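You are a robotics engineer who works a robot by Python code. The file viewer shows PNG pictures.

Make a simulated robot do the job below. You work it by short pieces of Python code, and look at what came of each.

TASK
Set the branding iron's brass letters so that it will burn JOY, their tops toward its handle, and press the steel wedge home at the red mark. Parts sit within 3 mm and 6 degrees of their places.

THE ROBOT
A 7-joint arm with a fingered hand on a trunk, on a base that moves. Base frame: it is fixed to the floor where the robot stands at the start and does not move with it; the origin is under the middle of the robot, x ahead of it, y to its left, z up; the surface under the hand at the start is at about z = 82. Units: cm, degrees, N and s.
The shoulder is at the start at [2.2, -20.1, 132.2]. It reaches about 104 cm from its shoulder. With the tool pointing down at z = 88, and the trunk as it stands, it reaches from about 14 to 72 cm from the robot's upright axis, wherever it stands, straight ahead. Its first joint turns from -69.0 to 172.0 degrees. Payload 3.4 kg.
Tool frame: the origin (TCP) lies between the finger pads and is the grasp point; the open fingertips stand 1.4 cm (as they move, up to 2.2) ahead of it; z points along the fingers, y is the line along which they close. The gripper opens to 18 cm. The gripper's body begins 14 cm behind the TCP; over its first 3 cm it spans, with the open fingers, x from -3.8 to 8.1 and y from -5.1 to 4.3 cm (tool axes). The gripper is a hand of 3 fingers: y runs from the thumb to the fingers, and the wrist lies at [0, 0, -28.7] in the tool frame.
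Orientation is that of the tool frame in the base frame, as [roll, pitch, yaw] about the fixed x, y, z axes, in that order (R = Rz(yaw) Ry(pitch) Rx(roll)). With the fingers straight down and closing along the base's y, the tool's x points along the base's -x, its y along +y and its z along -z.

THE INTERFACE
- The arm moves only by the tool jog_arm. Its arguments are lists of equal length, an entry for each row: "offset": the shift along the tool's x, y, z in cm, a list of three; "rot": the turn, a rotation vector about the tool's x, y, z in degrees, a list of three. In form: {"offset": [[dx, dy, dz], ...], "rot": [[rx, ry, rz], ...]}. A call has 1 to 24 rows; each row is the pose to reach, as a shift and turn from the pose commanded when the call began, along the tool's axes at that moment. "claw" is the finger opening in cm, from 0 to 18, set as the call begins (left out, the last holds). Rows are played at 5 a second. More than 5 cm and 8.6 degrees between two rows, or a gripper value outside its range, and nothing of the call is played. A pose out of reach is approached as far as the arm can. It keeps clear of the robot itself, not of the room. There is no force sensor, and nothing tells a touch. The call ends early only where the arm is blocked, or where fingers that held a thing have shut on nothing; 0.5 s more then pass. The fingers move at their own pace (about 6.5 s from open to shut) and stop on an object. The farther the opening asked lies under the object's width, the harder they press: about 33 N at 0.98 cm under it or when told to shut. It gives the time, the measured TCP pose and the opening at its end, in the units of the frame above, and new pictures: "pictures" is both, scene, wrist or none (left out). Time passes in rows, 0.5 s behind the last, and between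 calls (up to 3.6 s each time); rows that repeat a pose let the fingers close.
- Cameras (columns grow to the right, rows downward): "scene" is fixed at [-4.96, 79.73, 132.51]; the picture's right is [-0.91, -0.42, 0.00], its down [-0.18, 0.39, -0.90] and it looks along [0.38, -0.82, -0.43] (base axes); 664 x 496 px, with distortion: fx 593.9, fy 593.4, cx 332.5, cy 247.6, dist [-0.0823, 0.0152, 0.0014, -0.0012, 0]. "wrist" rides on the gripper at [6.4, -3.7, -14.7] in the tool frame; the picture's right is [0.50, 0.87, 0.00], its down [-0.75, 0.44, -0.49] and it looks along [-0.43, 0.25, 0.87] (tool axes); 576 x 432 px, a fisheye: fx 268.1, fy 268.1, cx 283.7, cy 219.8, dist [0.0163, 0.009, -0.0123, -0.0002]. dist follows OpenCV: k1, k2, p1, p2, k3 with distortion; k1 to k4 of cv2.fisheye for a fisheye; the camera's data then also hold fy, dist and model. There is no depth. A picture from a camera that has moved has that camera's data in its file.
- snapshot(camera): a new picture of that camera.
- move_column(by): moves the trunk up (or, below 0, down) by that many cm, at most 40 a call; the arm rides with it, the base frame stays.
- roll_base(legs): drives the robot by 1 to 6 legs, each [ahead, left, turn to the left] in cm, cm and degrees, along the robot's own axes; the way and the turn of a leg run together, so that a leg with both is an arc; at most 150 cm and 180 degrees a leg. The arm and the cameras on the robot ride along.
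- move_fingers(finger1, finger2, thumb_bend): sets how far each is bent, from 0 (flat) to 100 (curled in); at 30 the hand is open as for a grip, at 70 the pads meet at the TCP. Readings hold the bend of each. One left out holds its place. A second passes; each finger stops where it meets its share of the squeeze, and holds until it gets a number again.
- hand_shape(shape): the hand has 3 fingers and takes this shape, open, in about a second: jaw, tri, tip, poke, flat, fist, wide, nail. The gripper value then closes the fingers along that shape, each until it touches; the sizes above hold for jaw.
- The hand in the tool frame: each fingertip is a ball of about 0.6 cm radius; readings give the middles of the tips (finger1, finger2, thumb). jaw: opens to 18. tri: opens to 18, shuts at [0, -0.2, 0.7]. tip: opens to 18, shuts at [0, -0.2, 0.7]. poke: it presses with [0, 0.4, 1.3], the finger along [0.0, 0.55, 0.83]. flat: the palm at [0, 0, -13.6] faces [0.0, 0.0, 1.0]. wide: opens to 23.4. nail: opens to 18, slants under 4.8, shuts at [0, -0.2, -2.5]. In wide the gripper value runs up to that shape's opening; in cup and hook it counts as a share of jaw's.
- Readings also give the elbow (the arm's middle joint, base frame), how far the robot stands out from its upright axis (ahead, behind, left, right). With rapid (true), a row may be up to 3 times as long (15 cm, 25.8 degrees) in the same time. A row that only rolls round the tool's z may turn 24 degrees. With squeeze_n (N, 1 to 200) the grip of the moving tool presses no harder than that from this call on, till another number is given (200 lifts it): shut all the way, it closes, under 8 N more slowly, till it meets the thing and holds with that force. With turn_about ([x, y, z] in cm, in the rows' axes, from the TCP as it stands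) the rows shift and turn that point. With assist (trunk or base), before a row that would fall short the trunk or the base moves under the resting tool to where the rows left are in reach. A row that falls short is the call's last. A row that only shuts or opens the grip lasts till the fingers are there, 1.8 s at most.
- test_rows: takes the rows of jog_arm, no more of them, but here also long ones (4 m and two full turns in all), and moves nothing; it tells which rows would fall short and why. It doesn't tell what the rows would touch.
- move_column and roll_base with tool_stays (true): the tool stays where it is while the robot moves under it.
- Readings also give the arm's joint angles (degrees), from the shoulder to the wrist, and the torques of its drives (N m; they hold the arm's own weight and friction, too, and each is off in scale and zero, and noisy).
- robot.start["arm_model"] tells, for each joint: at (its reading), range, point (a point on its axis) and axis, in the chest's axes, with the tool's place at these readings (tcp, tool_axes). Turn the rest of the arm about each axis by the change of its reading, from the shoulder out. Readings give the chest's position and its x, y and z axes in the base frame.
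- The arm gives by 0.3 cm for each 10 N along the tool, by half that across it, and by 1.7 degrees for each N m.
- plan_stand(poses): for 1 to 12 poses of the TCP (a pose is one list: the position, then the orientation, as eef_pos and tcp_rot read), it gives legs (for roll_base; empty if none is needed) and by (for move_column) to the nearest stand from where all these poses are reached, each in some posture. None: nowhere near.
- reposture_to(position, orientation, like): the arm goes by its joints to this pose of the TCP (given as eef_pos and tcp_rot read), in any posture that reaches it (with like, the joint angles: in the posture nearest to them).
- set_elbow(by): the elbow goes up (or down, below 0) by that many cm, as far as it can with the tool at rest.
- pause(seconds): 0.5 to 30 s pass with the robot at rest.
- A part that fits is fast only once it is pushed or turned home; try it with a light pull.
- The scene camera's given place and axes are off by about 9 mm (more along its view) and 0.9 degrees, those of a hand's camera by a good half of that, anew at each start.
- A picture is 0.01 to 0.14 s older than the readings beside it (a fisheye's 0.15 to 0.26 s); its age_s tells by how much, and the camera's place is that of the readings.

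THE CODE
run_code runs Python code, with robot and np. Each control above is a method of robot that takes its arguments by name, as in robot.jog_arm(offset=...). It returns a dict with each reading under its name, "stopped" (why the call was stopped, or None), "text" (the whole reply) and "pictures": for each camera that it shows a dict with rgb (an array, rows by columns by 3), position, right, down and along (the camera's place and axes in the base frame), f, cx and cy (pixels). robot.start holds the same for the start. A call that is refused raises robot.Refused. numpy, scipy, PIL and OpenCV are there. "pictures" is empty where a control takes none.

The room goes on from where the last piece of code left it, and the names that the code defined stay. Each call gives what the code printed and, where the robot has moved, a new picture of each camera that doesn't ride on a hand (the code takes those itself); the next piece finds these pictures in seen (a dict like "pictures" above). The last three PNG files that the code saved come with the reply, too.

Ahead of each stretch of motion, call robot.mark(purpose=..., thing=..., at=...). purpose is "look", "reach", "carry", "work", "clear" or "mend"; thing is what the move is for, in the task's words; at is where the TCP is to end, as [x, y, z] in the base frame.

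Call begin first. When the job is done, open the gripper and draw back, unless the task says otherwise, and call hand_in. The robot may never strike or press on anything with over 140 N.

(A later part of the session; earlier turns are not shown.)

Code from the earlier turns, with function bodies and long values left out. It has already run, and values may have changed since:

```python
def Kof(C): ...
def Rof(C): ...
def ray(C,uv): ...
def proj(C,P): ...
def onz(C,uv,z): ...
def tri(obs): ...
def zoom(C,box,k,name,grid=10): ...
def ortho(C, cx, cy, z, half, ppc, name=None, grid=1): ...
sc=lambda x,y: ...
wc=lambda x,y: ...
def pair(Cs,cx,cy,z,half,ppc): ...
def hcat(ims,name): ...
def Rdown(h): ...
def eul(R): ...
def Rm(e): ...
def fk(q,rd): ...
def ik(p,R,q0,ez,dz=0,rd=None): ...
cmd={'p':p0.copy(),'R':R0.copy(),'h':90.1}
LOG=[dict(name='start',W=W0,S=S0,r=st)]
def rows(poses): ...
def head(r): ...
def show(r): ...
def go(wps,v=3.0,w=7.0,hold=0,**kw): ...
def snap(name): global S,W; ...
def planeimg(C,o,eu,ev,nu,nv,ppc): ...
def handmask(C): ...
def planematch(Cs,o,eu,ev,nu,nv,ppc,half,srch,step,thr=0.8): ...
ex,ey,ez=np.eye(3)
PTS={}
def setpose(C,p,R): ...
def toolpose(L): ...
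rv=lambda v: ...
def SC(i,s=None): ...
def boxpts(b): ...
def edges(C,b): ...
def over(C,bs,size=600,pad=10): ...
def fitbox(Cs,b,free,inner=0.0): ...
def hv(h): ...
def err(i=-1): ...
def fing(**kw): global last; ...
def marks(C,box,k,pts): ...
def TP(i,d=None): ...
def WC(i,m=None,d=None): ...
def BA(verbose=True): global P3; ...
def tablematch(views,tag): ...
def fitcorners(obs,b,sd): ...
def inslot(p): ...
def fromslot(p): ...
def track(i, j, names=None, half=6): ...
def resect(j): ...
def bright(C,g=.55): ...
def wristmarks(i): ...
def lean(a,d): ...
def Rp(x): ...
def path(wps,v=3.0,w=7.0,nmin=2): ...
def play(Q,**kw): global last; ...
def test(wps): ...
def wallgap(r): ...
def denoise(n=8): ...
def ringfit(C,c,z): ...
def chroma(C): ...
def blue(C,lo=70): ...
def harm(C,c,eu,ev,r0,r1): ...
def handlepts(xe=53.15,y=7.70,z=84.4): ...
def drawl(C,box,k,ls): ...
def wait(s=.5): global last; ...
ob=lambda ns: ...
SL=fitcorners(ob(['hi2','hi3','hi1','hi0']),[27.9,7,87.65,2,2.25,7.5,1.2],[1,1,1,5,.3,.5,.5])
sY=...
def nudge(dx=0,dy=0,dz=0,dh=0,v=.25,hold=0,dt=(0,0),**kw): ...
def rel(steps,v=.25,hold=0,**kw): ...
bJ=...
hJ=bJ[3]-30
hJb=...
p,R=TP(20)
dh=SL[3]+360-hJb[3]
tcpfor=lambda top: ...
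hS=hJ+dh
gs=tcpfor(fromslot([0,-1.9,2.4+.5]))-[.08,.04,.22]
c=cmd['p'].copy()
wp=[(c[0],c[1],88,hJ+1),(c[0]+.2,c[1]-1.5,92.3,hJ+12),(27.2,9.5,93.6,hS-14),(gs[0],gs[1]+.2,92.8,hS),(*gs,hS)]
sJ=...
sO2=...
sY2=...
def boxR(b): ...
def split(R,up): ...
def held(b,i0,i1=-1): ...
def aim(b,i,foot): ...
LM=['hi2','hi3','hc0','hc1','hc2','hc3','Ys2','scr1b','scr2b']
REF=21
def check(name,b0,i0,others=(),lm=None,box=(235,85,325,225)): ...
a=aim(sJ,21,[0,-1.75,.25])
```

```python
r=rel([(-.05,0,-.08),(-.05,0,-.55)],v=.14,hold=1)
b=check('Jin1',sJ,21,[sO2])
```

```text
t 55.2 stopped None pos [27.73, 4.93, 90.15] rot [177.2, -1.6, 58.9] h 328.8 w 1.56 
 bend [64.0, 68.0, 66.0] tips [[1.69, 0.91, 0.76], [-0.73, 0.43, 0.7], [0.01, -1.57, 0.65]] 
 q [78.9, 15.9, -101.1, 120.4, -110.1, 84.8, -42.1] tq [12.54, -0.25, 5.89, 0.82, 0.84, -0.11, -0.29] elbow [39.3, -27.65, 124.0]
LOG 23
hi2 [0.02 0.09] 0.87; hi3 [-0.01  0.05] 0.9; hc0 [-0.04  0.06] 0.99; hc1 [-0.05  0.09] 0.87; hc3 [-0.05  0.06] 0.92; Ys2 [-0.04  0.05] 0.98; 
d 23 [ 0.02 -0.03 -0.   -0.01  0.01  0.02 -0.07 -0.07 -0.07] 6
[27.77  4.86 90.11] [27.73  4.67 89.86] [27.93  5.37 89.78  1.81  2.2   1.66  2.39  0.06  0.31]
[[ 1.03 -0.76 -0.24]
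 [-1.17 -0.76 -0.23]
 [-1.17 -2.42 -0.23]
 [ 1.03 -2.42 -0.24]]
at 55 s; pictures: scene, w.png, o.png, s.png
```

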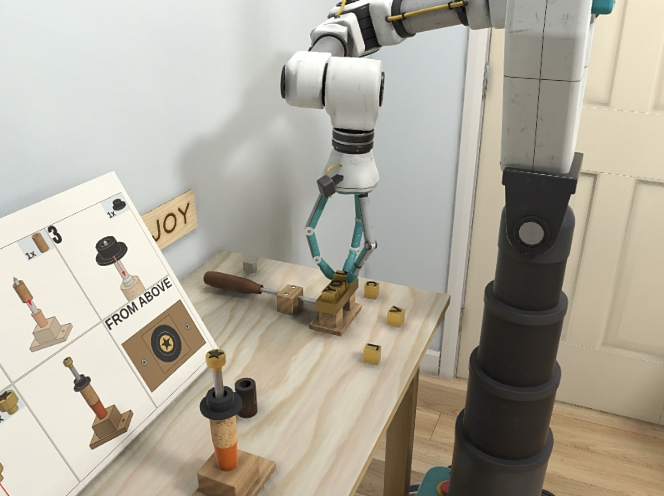

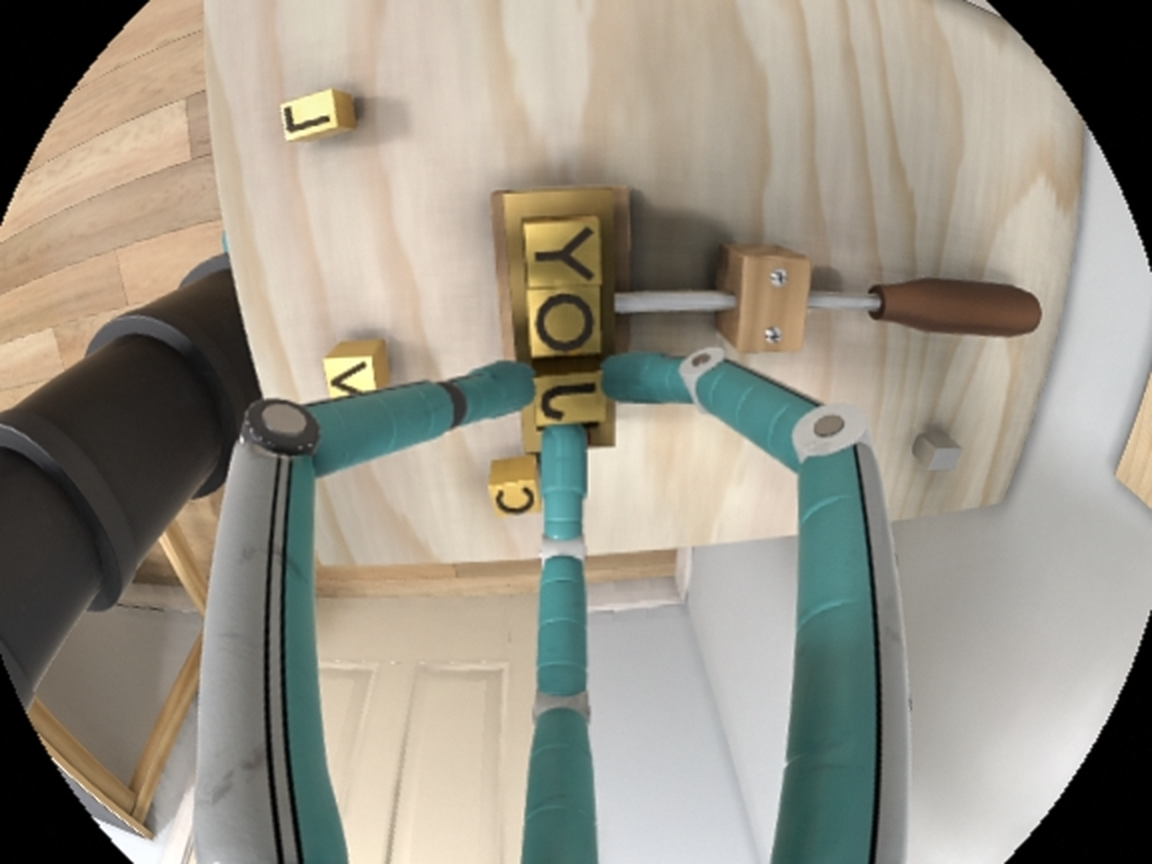

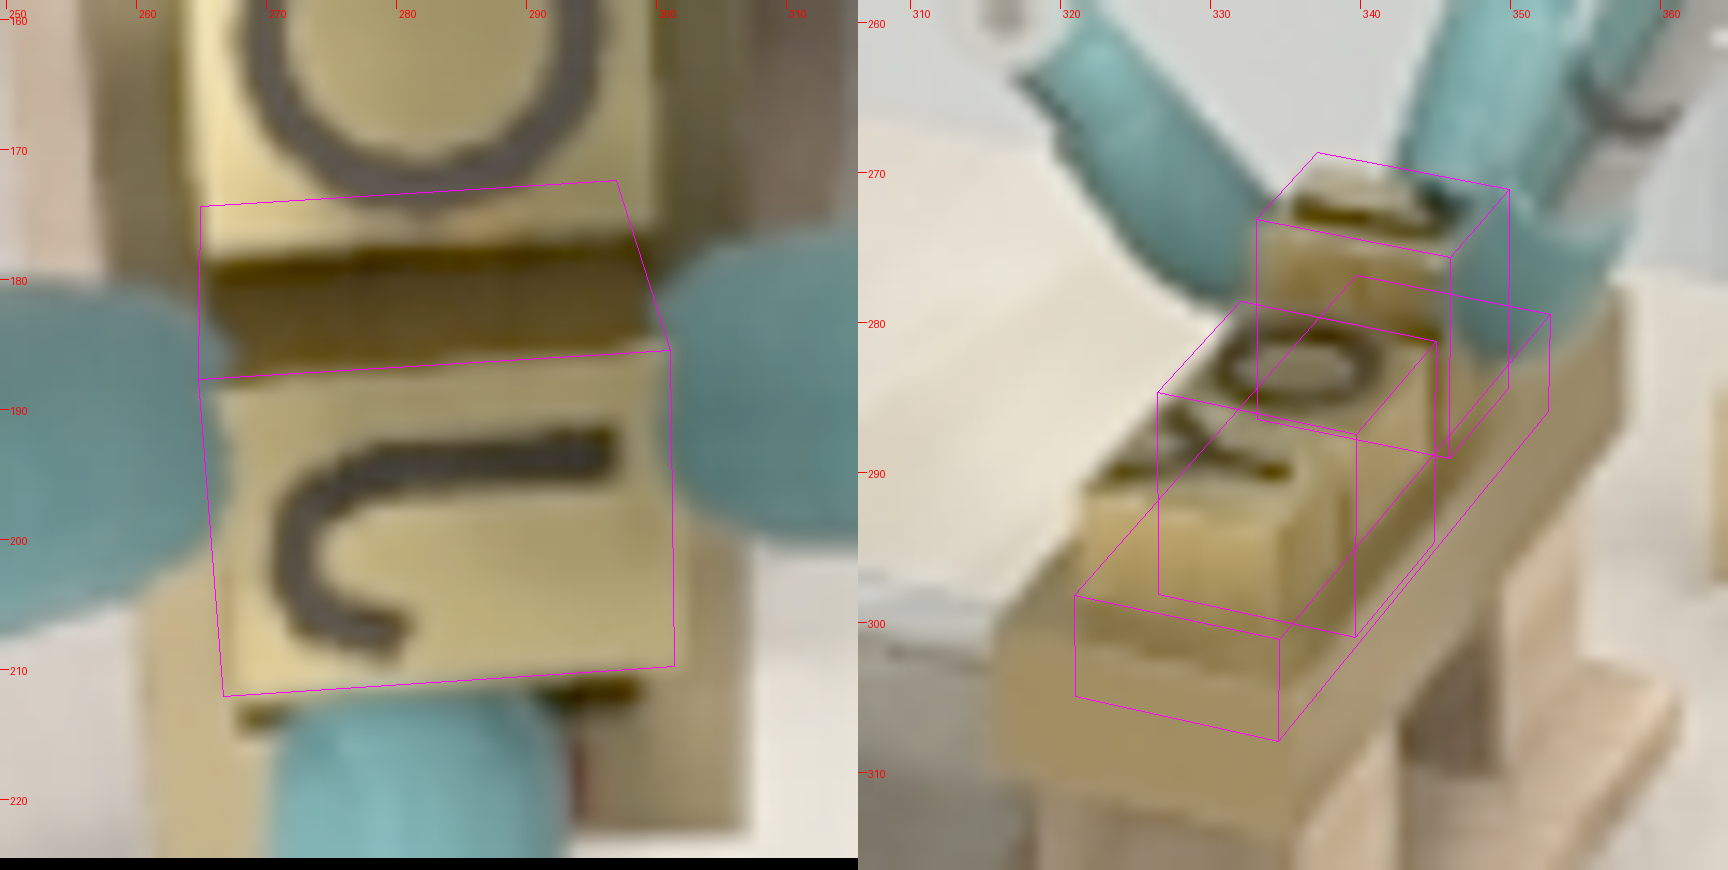

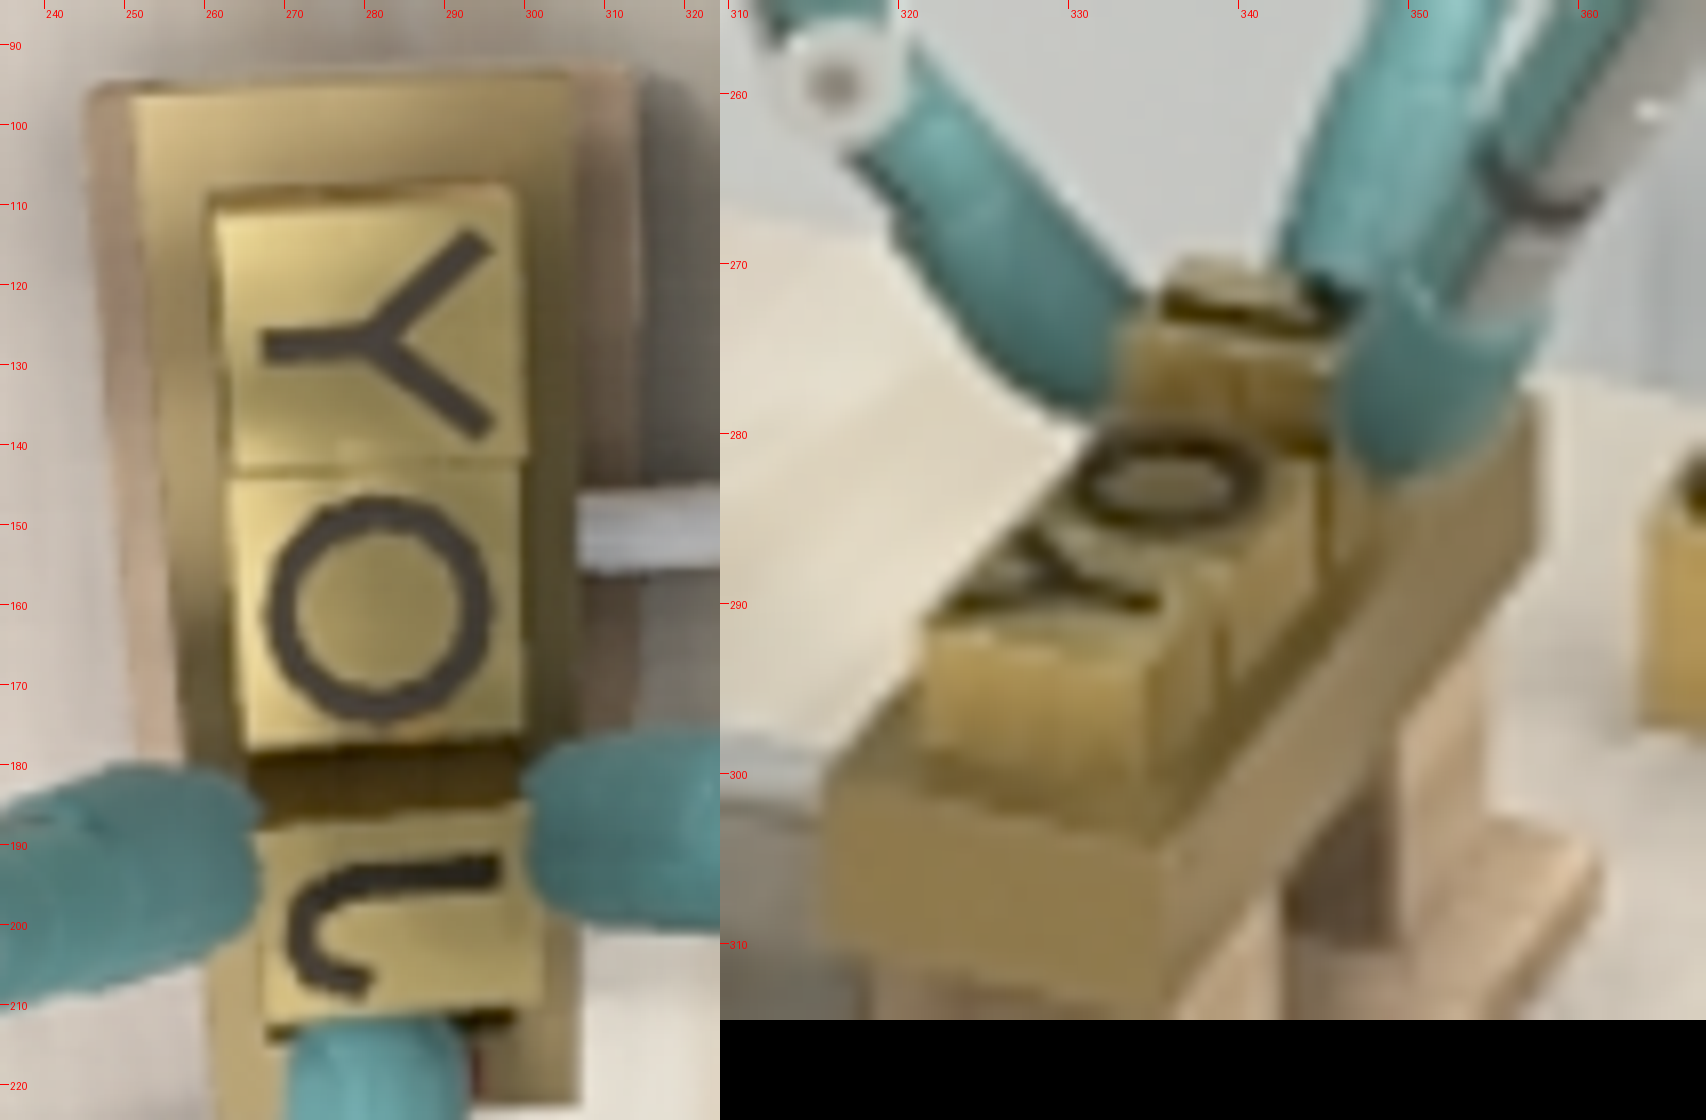

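```python
r=rel([(.03,.08,-.72),(.04,.48,-.74)],v=.22,hold=1)
b=check('Jin2',sJ,21,[sO2],box=(235,95,325,235))
```

```text
t 57.0 stopped None pos [27.85, 5.23, 89.19] rot [177.1, -1.7, 59.0] h 328.9 w 1.56 
 bend [64.0, 68.0, 66.0] tips [[1.69, 0.91, 0.76], [-0.73, 0.43, 0.7], [0.01, -1.57, 0.65]] 
 q [78.2, 15.2, -101.6, 119.4, -110.9, 84.4, -42.2] tq [12.54, -1.92, 6.6, 0.88, 0.68, -0.37, -0.28] elbow [39.13, -27.12, 123.7]
LOG 24
hi2 [0.09 0.05] 0.87; hi3 [0.05 0.03] 0.85; hc0 [0.03 0.09] 0.99; hc3 [0.03 0.07] 0.9; Ys2 [0.02 0.08] 0.94; scr2b [0.04 0.06] 0.87; 
d 24 [-0.02 -0.04  0.01 -0.    0.01  0.03  0.01 -0.12 -0.05] 6
[27.8   5.15 89.23] [27.76  5.15 89.12] [27.97  5.66 88.91  1.86  2.2   1.66  2.39  0.02  0.23]
[[ 1.08 -0.47 -1.12]
 [-1.12 -0.48 -1.11]
 [-1.12 -2.14 -1.11]
 [ 1.08 -2.14 -1.12]]
at 57 s; pictures: scene, w.png, o.png, s.png
```

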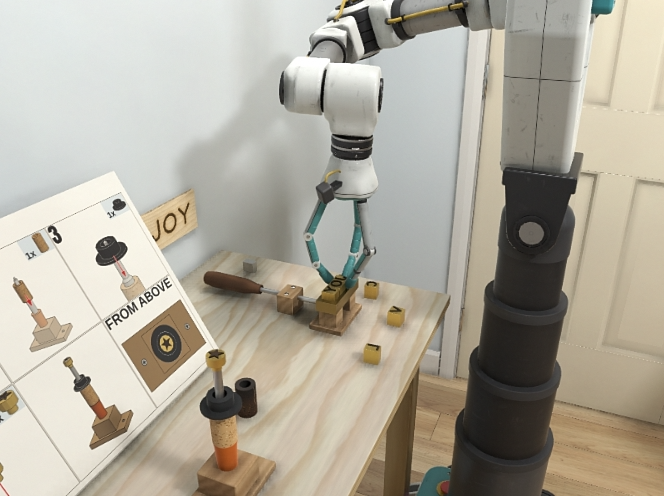

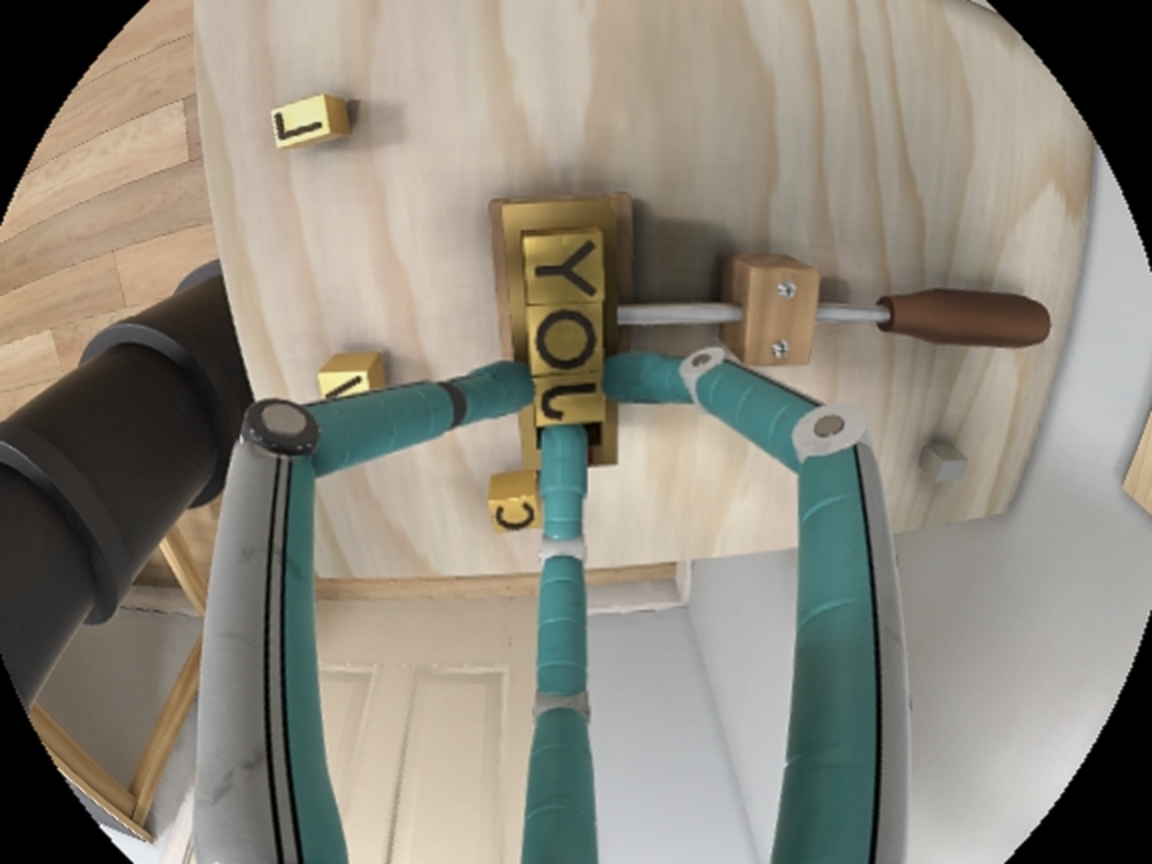

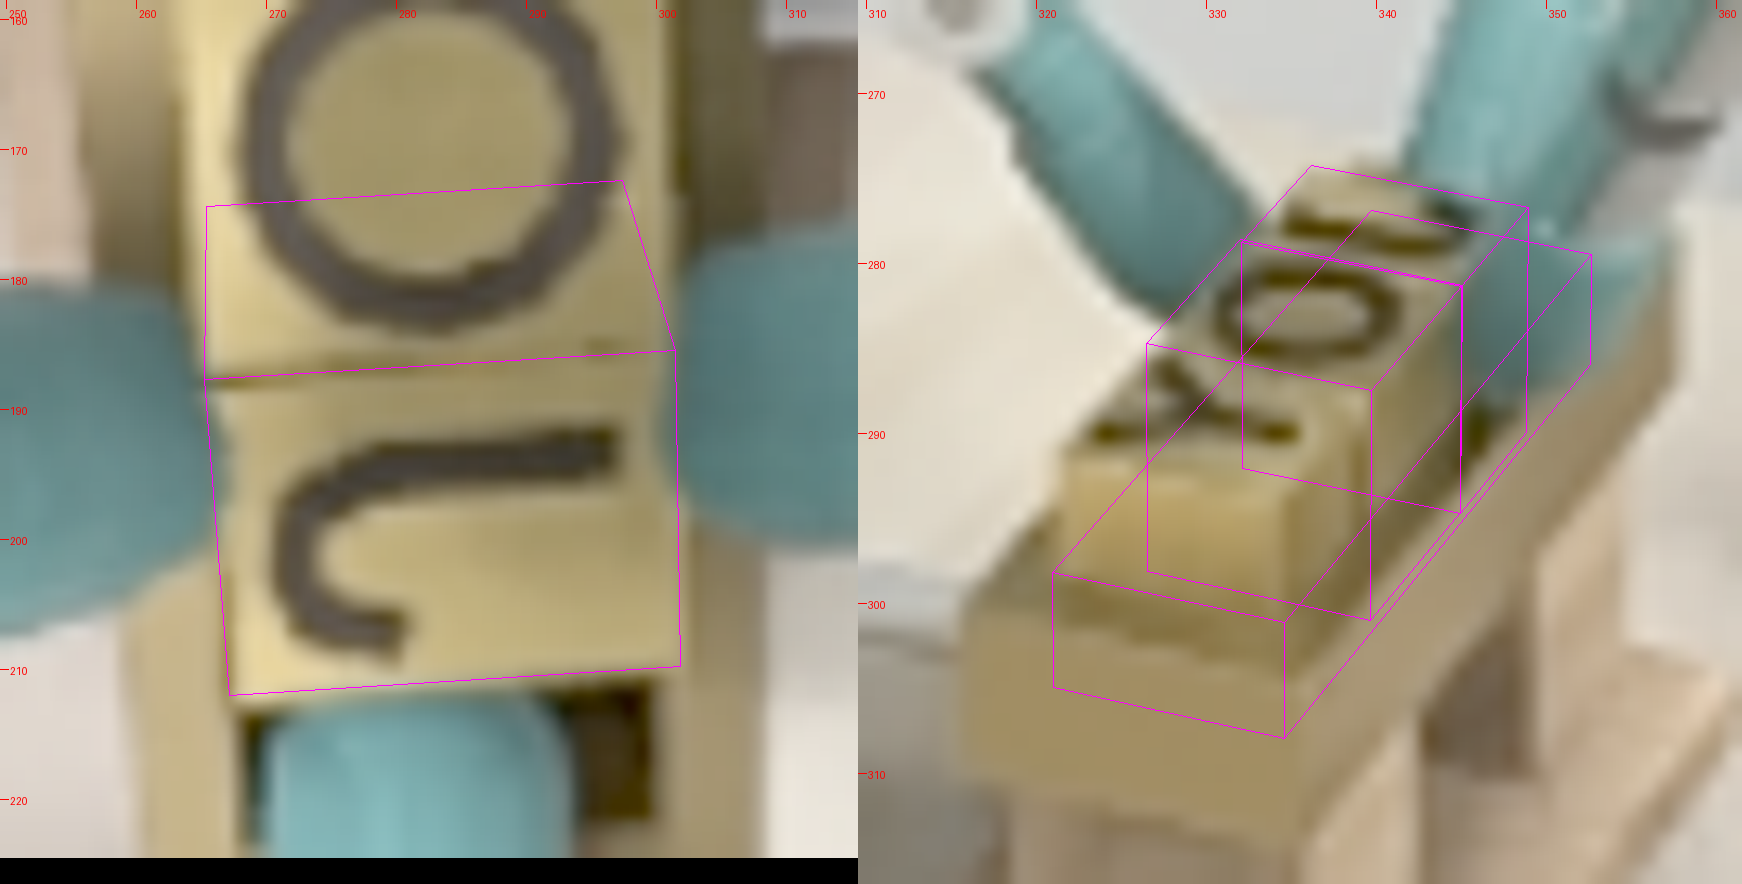

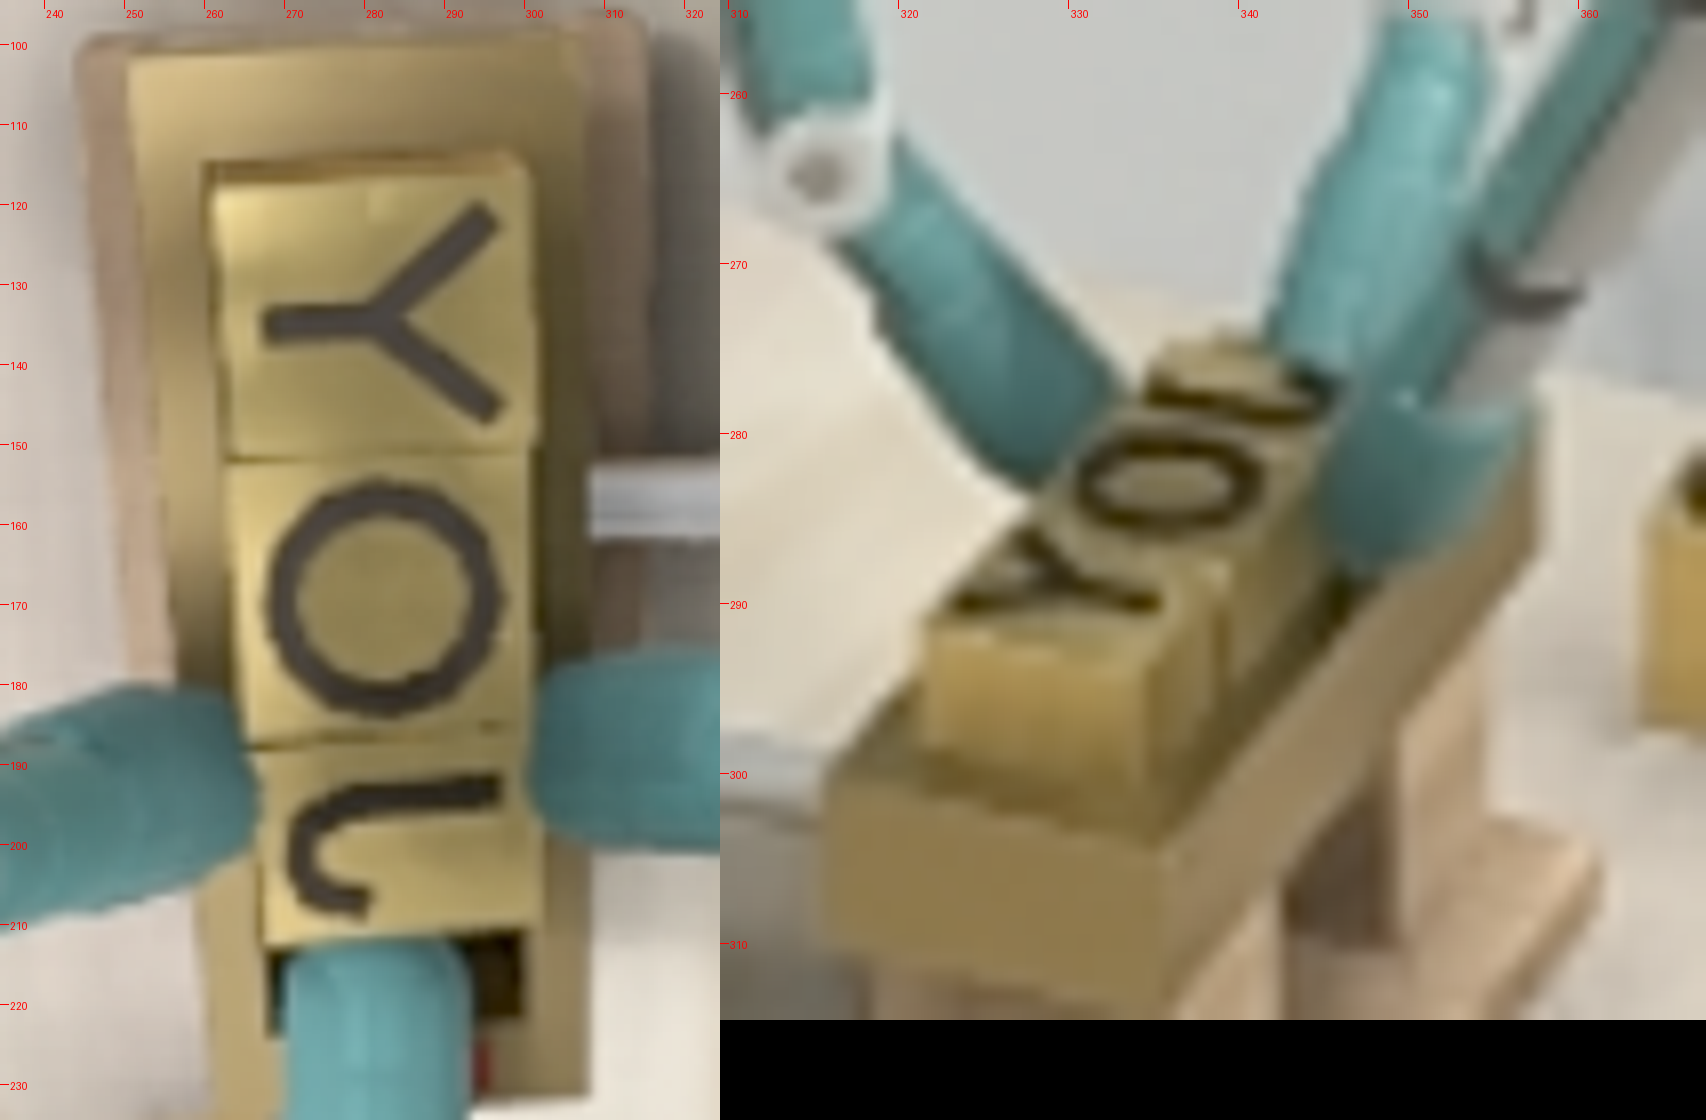

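```python
bW=fitcorners([(WC(9),{0:(189.7,253.5),1:(171.5,241.5),2:(164.5,248.7),3:(182.3,261.5)}),(SC(9),{0:(242.3,261.2),1:(251.5,263.2),2:(255.7,260.3),3:(246.3,258.2)}),(WC(1),{0:(105.3,145.7),1:(113,135),2:(107,128.3),3:(99,138.7)})],[49.55,-1.3,84.2,-1,2.1,1.5,2.1],[1,1,1,9,.3,.3,.3]);print(bW)
ims=[]
for i in (12,9,7,24,1,19):
    c=proj(WC(i),bW[:3]-[0,0,1]).round().astype(int);ims.append(zoom(LOG[i]['W'],(c[0]-21,c[1]-21,c[0]+21,c[1]+21),14,None))
hcat(ims[:3],'w.png');hcat(ims[3:],'s.png')
hcat([over(WC(i),bW) for i in (12,9,7)],'o.png')
```

```text
res [ 0.   0.3  0.2 -0.2 -0.3  0.6 -0.3 -0.2 -0.4 -0.1  0.   0.2 -0.1  0.2
 -0.3  0.  -0.  -0.2  0.  -0.   0.1 -0.1  0.5  0.2]
[49.78 -1.38 84.1  -1.89  2.14  1.33  2.1 ]
at 57 s; pictures: w.png, s.png, o.png
```

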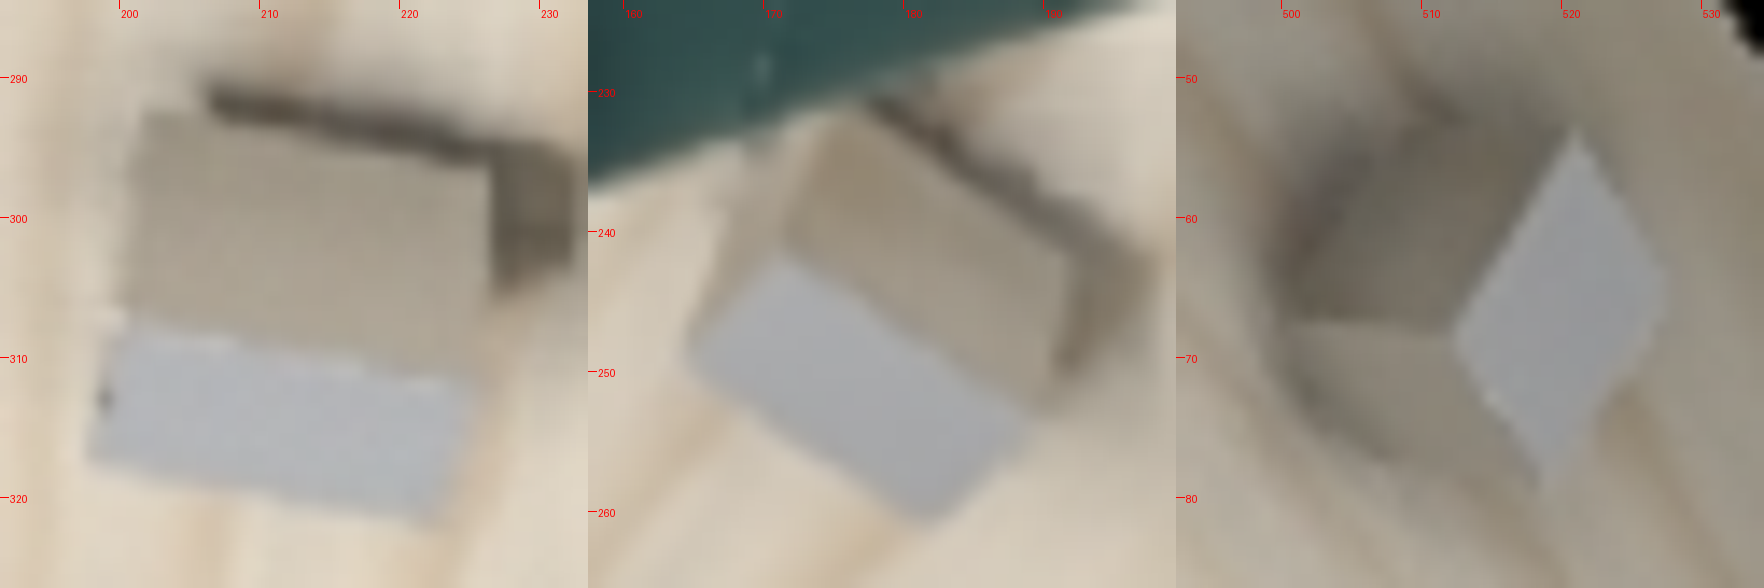

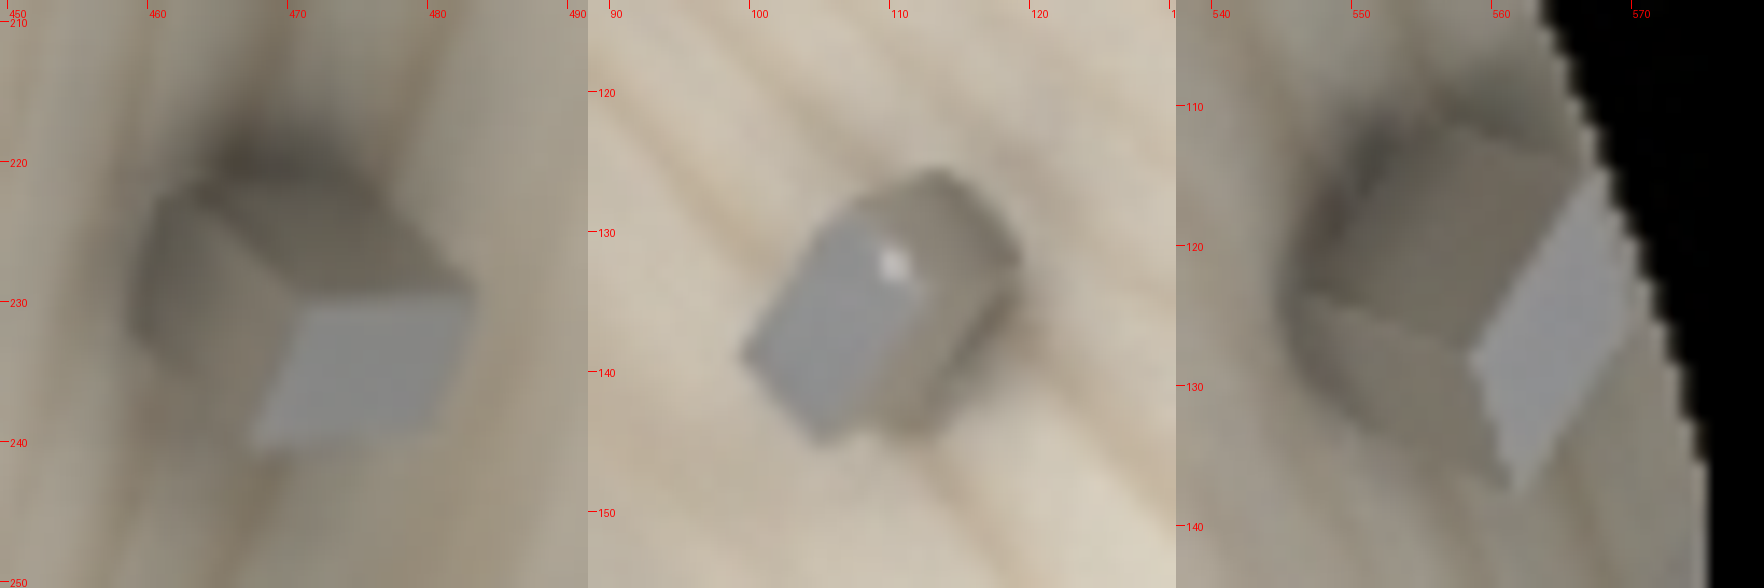

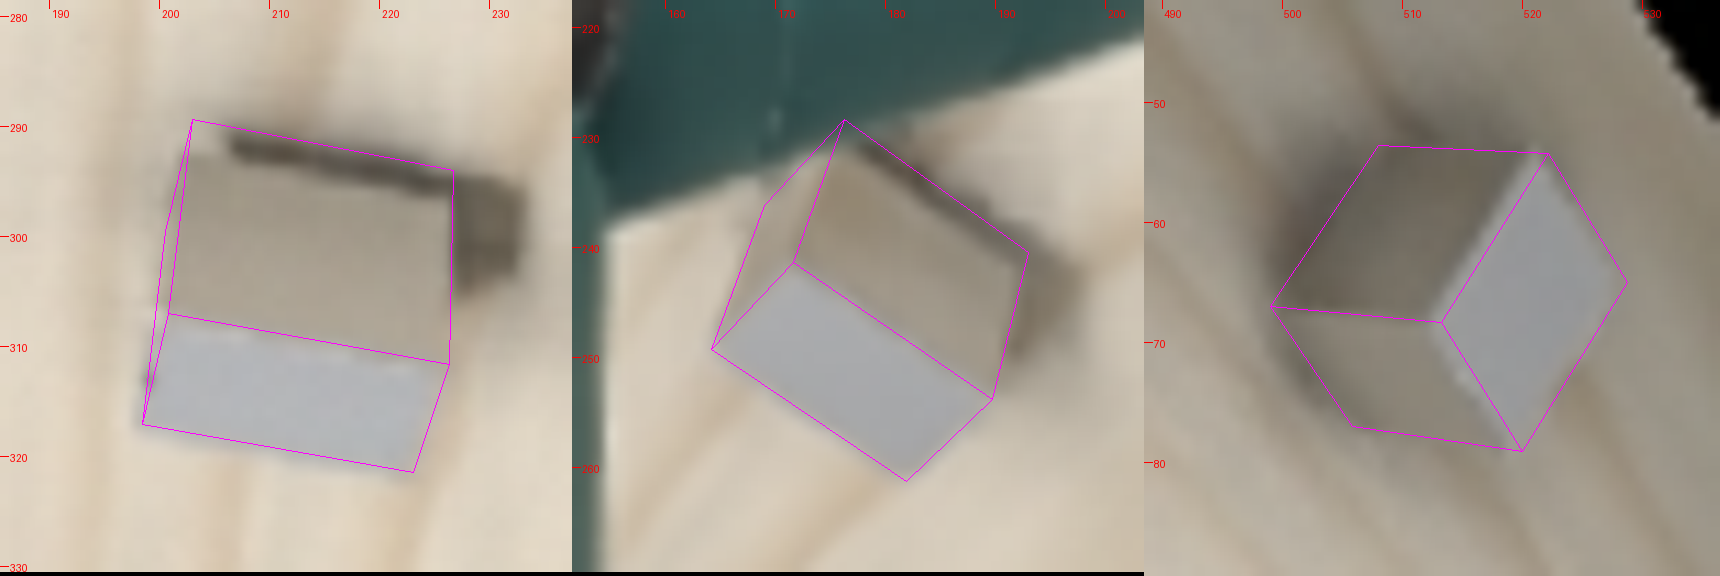

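```python
robot.mark(purpose='clear',thing='brass letter J',at=[27.8,5.0,92])
r=fing(finger1=62,thumb_bend=62,finger2=63)
T=np.array(r['fingertips']);assert np.linalg.norm(T[0]-T[2])>3.8
c=cmd['p'].copy();LW=lean(3.3,178)
r=go([(c[0]+.1,c[1]-.2,92,328.5,*LW)],v=1.2,claw=3.7)
snap('row');denoise(4);iRow=len(LOG)-1;track(21,iRow,LM);resect(iRow)
hcat([ortho(WC(iRow),28,7,88.94,(2.5,5.5),90),zoom(bright(LOG[-1]['S'],.7),(310,262,362,314),15,None)],'s.png')
R=Rp([0,0,0,328.1,*LW]);mid=(np.array([1.9*.866,.95,.78])+np.array([0,-1.9,.78]))/2
gW=bW[:3]+[0,0,-.45]-R@mid;print(gW);g=gW-[.08,.04,.2]
robot.mark(purpose='reach',thing='steel wedge',at=[float(x) for x in gW.round(1)])
wp=[(38,1.5,92.8,328.3,*LW),(g[0]-1,g[1]+.2,90,328.1,*LW),(g[0],g[1],86.8,328.1,*LW)]
if test(wp):
    r=go(wp,v=2.3,hold=2);print('wall gap',wallgap(r))
    snap('aboveW');denoise(4);print(err())
    hcat([over(WC(-1),bW,900,25),over(SC(-1),bW,900,20)],'o.png')
```

```text
t 58.2 stopped None pos [27.7, 5.21, 89.21] rot [177.1, -1.8, 59.0] h 328.9 w 2.77 
 bend [62.0, 63.0, 62.0] tips [[2.15, 1.24, 0.79], [-1.87, 1.18, 0.75], [-0.01, -2.54, 0.7]] 
 q [78.2, 15.2, -101.6, 119.4, -110.9, 84.4, -42.2] tq [12.78, -0.41, 5.97, 1.2, 1.05, -0.07, -0.27] elbow [39.13, -27.12, 123.7]
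t 59.6 stopped None pos [27.81, 4.95, 92.19] rot [177.2, -1.8, 58.5] h 328.4 w 3.63 
 bend [62.0, 62.0, 62.0] tips [[2.15, 1.24, 0.79], [-2.07, 1.22, 0.73], [-0.01, -2.54, 0.7]] 
 q [80.5, 15.8, -99.1, 121.3, -107.7, 86.1, -41.4] tq [12.96, -0.48, 6.03, 0.96, 1.18, 0.06, -0.29] elbow [39.7, -27.71, 125.17]
LOG 25
hi2 [0.03 0.06] 0.89; hc0 [-0.  0.] 0.99; hc1 [-0.05 -0.07] 0.9; Ys2 [0.   0.05] 0.87; scr2b [0.05 0.04] 0.89; 
d 25 [-0.   -0.05 -0.08 -0.    0.    0.03 -0.   -0.03 -0.07] 5
[49.7  -2.33 84.43]
every row is in reach
fingertips at the last pose, as now bent (base frame): [[51.8, -1.2, 86.4], [49.6, -4.8, 86.3], [47.5, -1.0, 86.1]]
t 62.9 stopped None pos [49.56, -2.51, 87.01] rot [177.1, -1.7, 58.0] h 327.9 w 3.63 
 bend [62.0, 62.0, 62.0] tips [[2.15, 1.24, 0.79], [-2.07, 1.22, 0.73], [-0.01, -2.54, 0.7]] 
 q [79.2, 27.4, -98.4, 92.2, -104.3, 75.9, -80.5] tq [15.36, 0.25, 6.53, 0.61, 0.92, -0.22, -0.21] elbow [37.14, -34.94, 124.7]
wall gap 1.9451534284589123
LOG 26
(array([-0.03, -0.08,  0.21]), array([-0.  , -0.06, -0.14]))
at 63 s; pictures: scene, s.png, w.png, o.png
```

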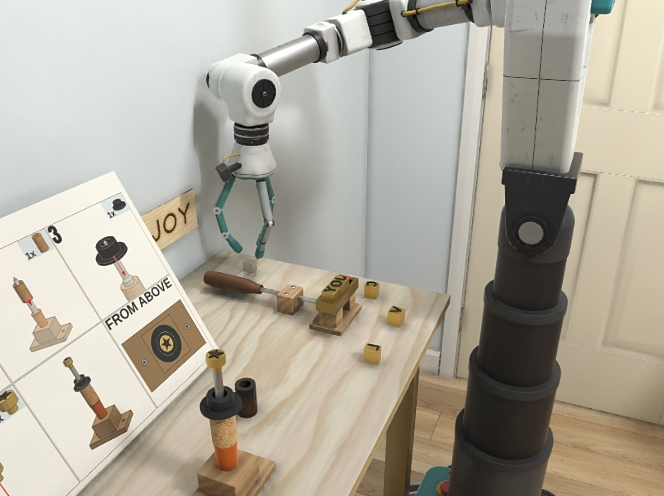

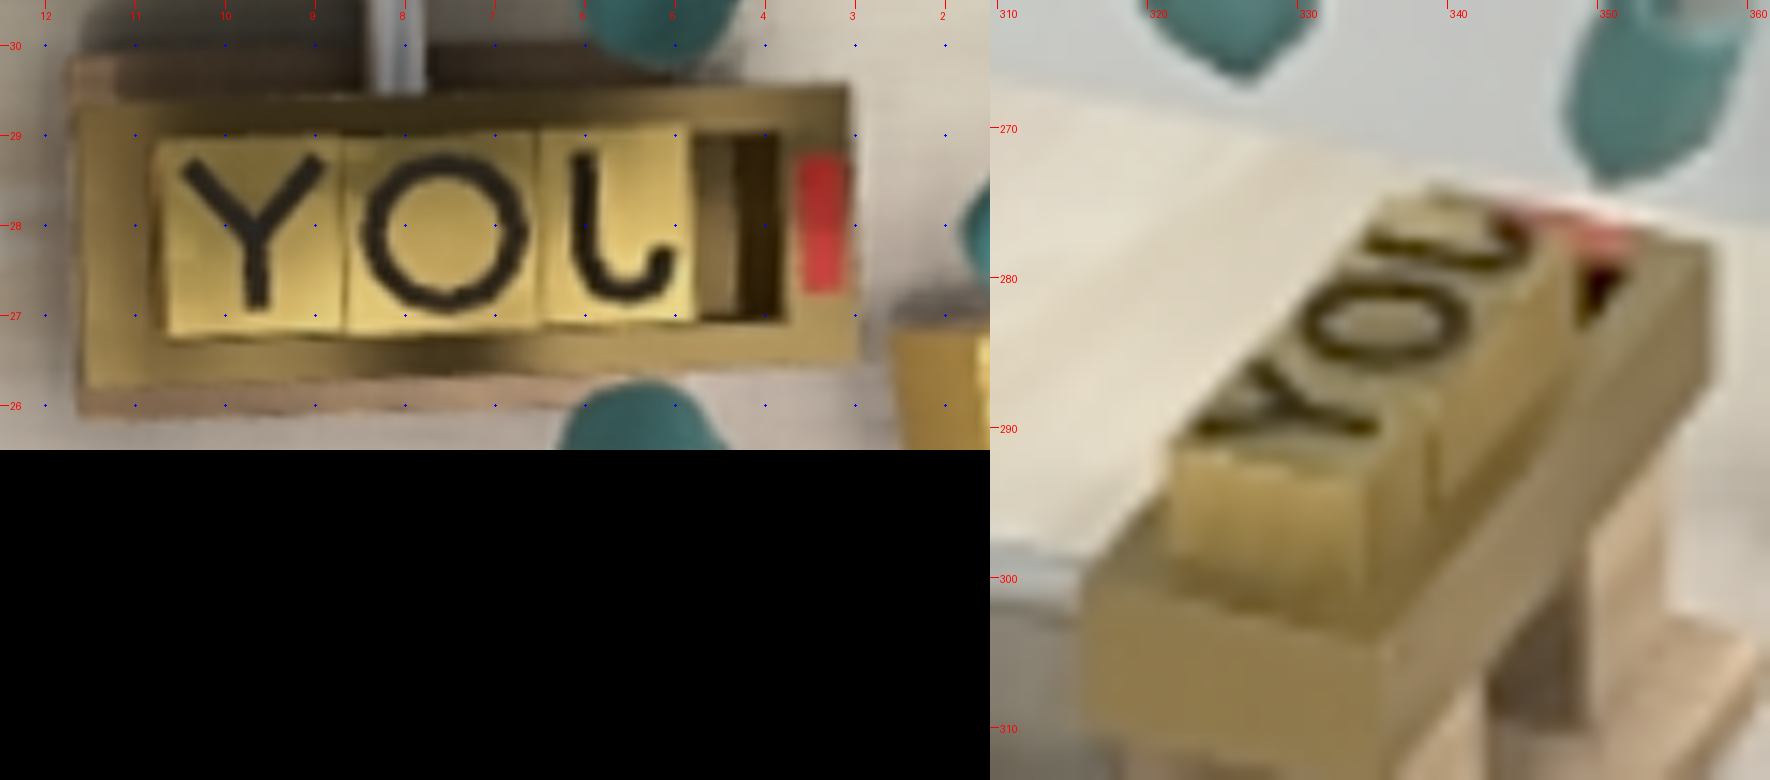

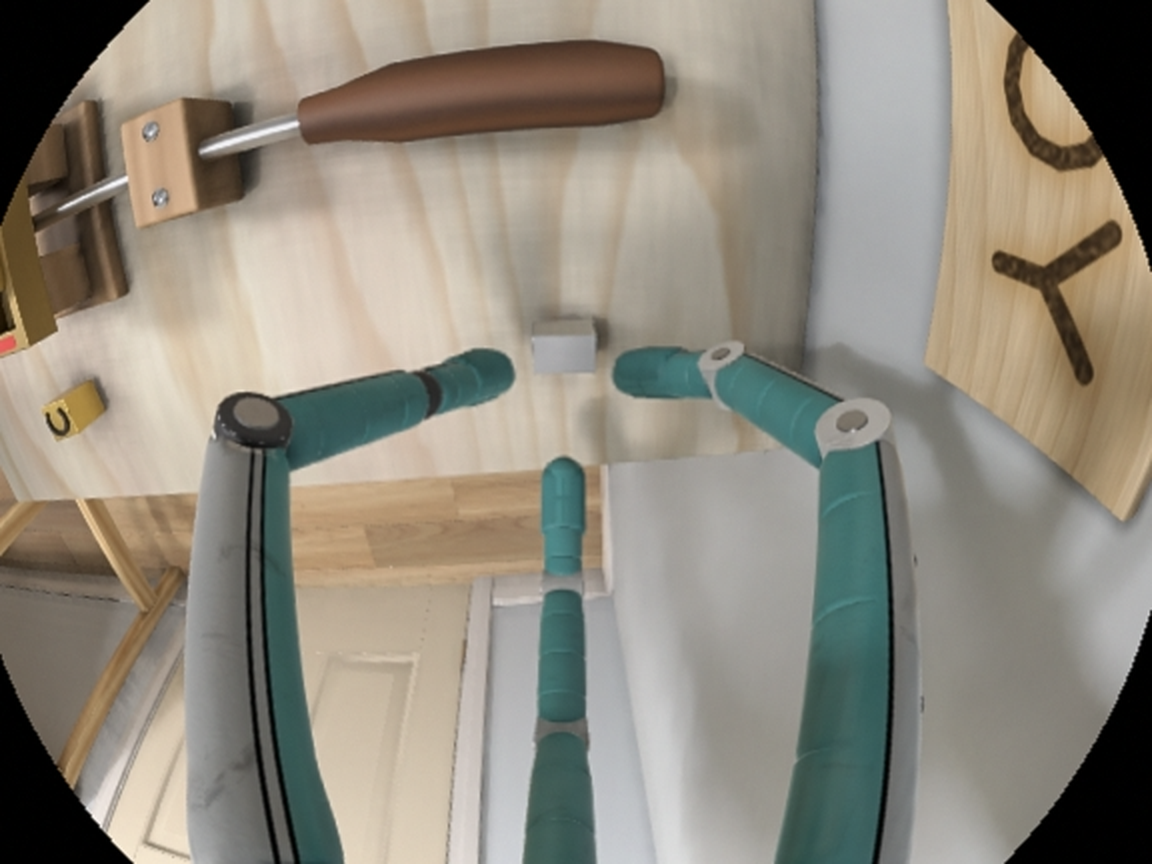

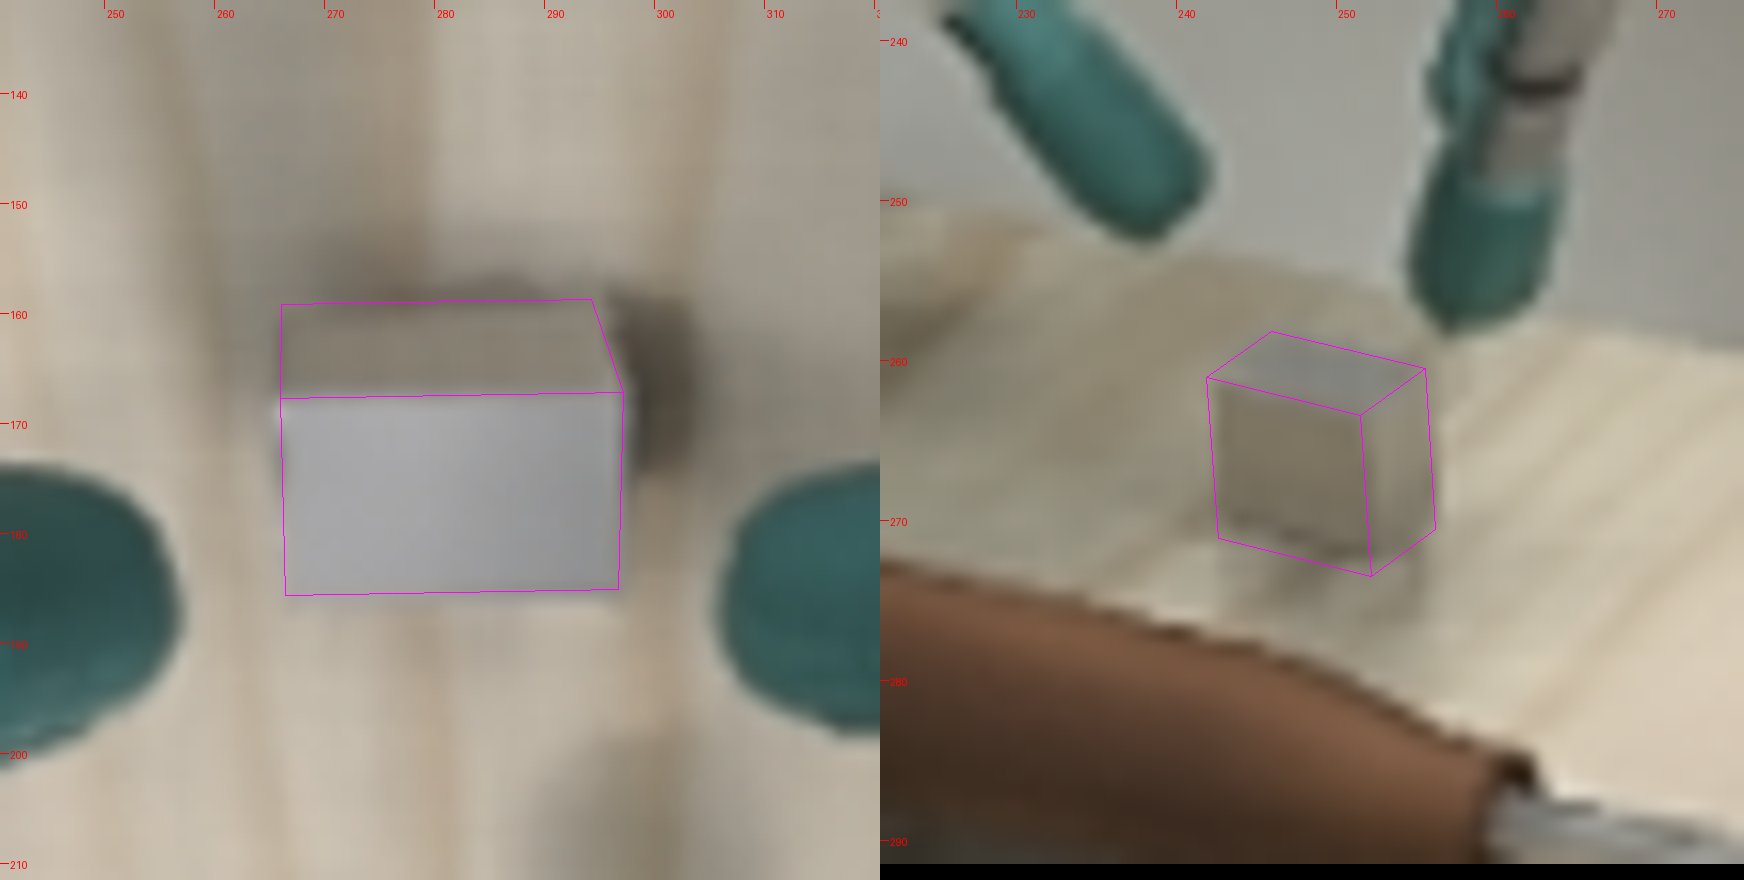

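```python
bW=np.array([49.79,-1.41,84.1,-1.9,2.18,1.4,2.05])
r=go([(49.68,-2.3,84.27,328.1,*LW)],v=1.0)
r=fing(finger1=66.5,thumb_bend=66.5)
snap('gripW');denoise(4);print(err(),wallgap(r))
hcat([over(WC(-1),bW,900,25),over(SC(-1),bW,900,20)],'o.png')
```

```text
t 64.3 stopped None pos [49.7, -2.31, 84.45] rot [177.1, -1.7, 58.1] h 328.0 w 3.63 
 bend [62.0, 62.0, 62.0] tips [[2.15, 1.24, 0.79], [-2.07, 1.22, 0.73], [-0.01, -2.54, 0.7]] 
 q [77.1, 26.4, -99.2, 89.9, -105.9, 74.0, -81.0] tq [15.51, 0.12, 6.4, 0.49, 0.92, -0.19, -0.22] elbow [37.04, -34.46, 123.35]
t 65.6 stopped None pos [49.7, -2.33, 84.45] rot [177.1, -1.7, 58.0] h 327.9 w 1.55 
 bend [64.0, 62.0, 66.0] tips [[1.61, 0.99, 0.74], [-2.07, 1.22, 0.73], [-0.04, -1.58, 0.79]] 
 q [77.1, 26.5, -99.2, 89.9, -105.9, 74.0, -81.0] tq [15.74, 0.39, 6.58, 0.66, 1.05, -0.14, -0.25] elbow [36.73, -34.22, 123.33]
LOG 27
(array([0.09, 0.01, 0.2 ]), array([ 0.04, -0.13, -0.16])) 1.7949891082465985
at 66 s; pictures: scene, w.png, o.png
```

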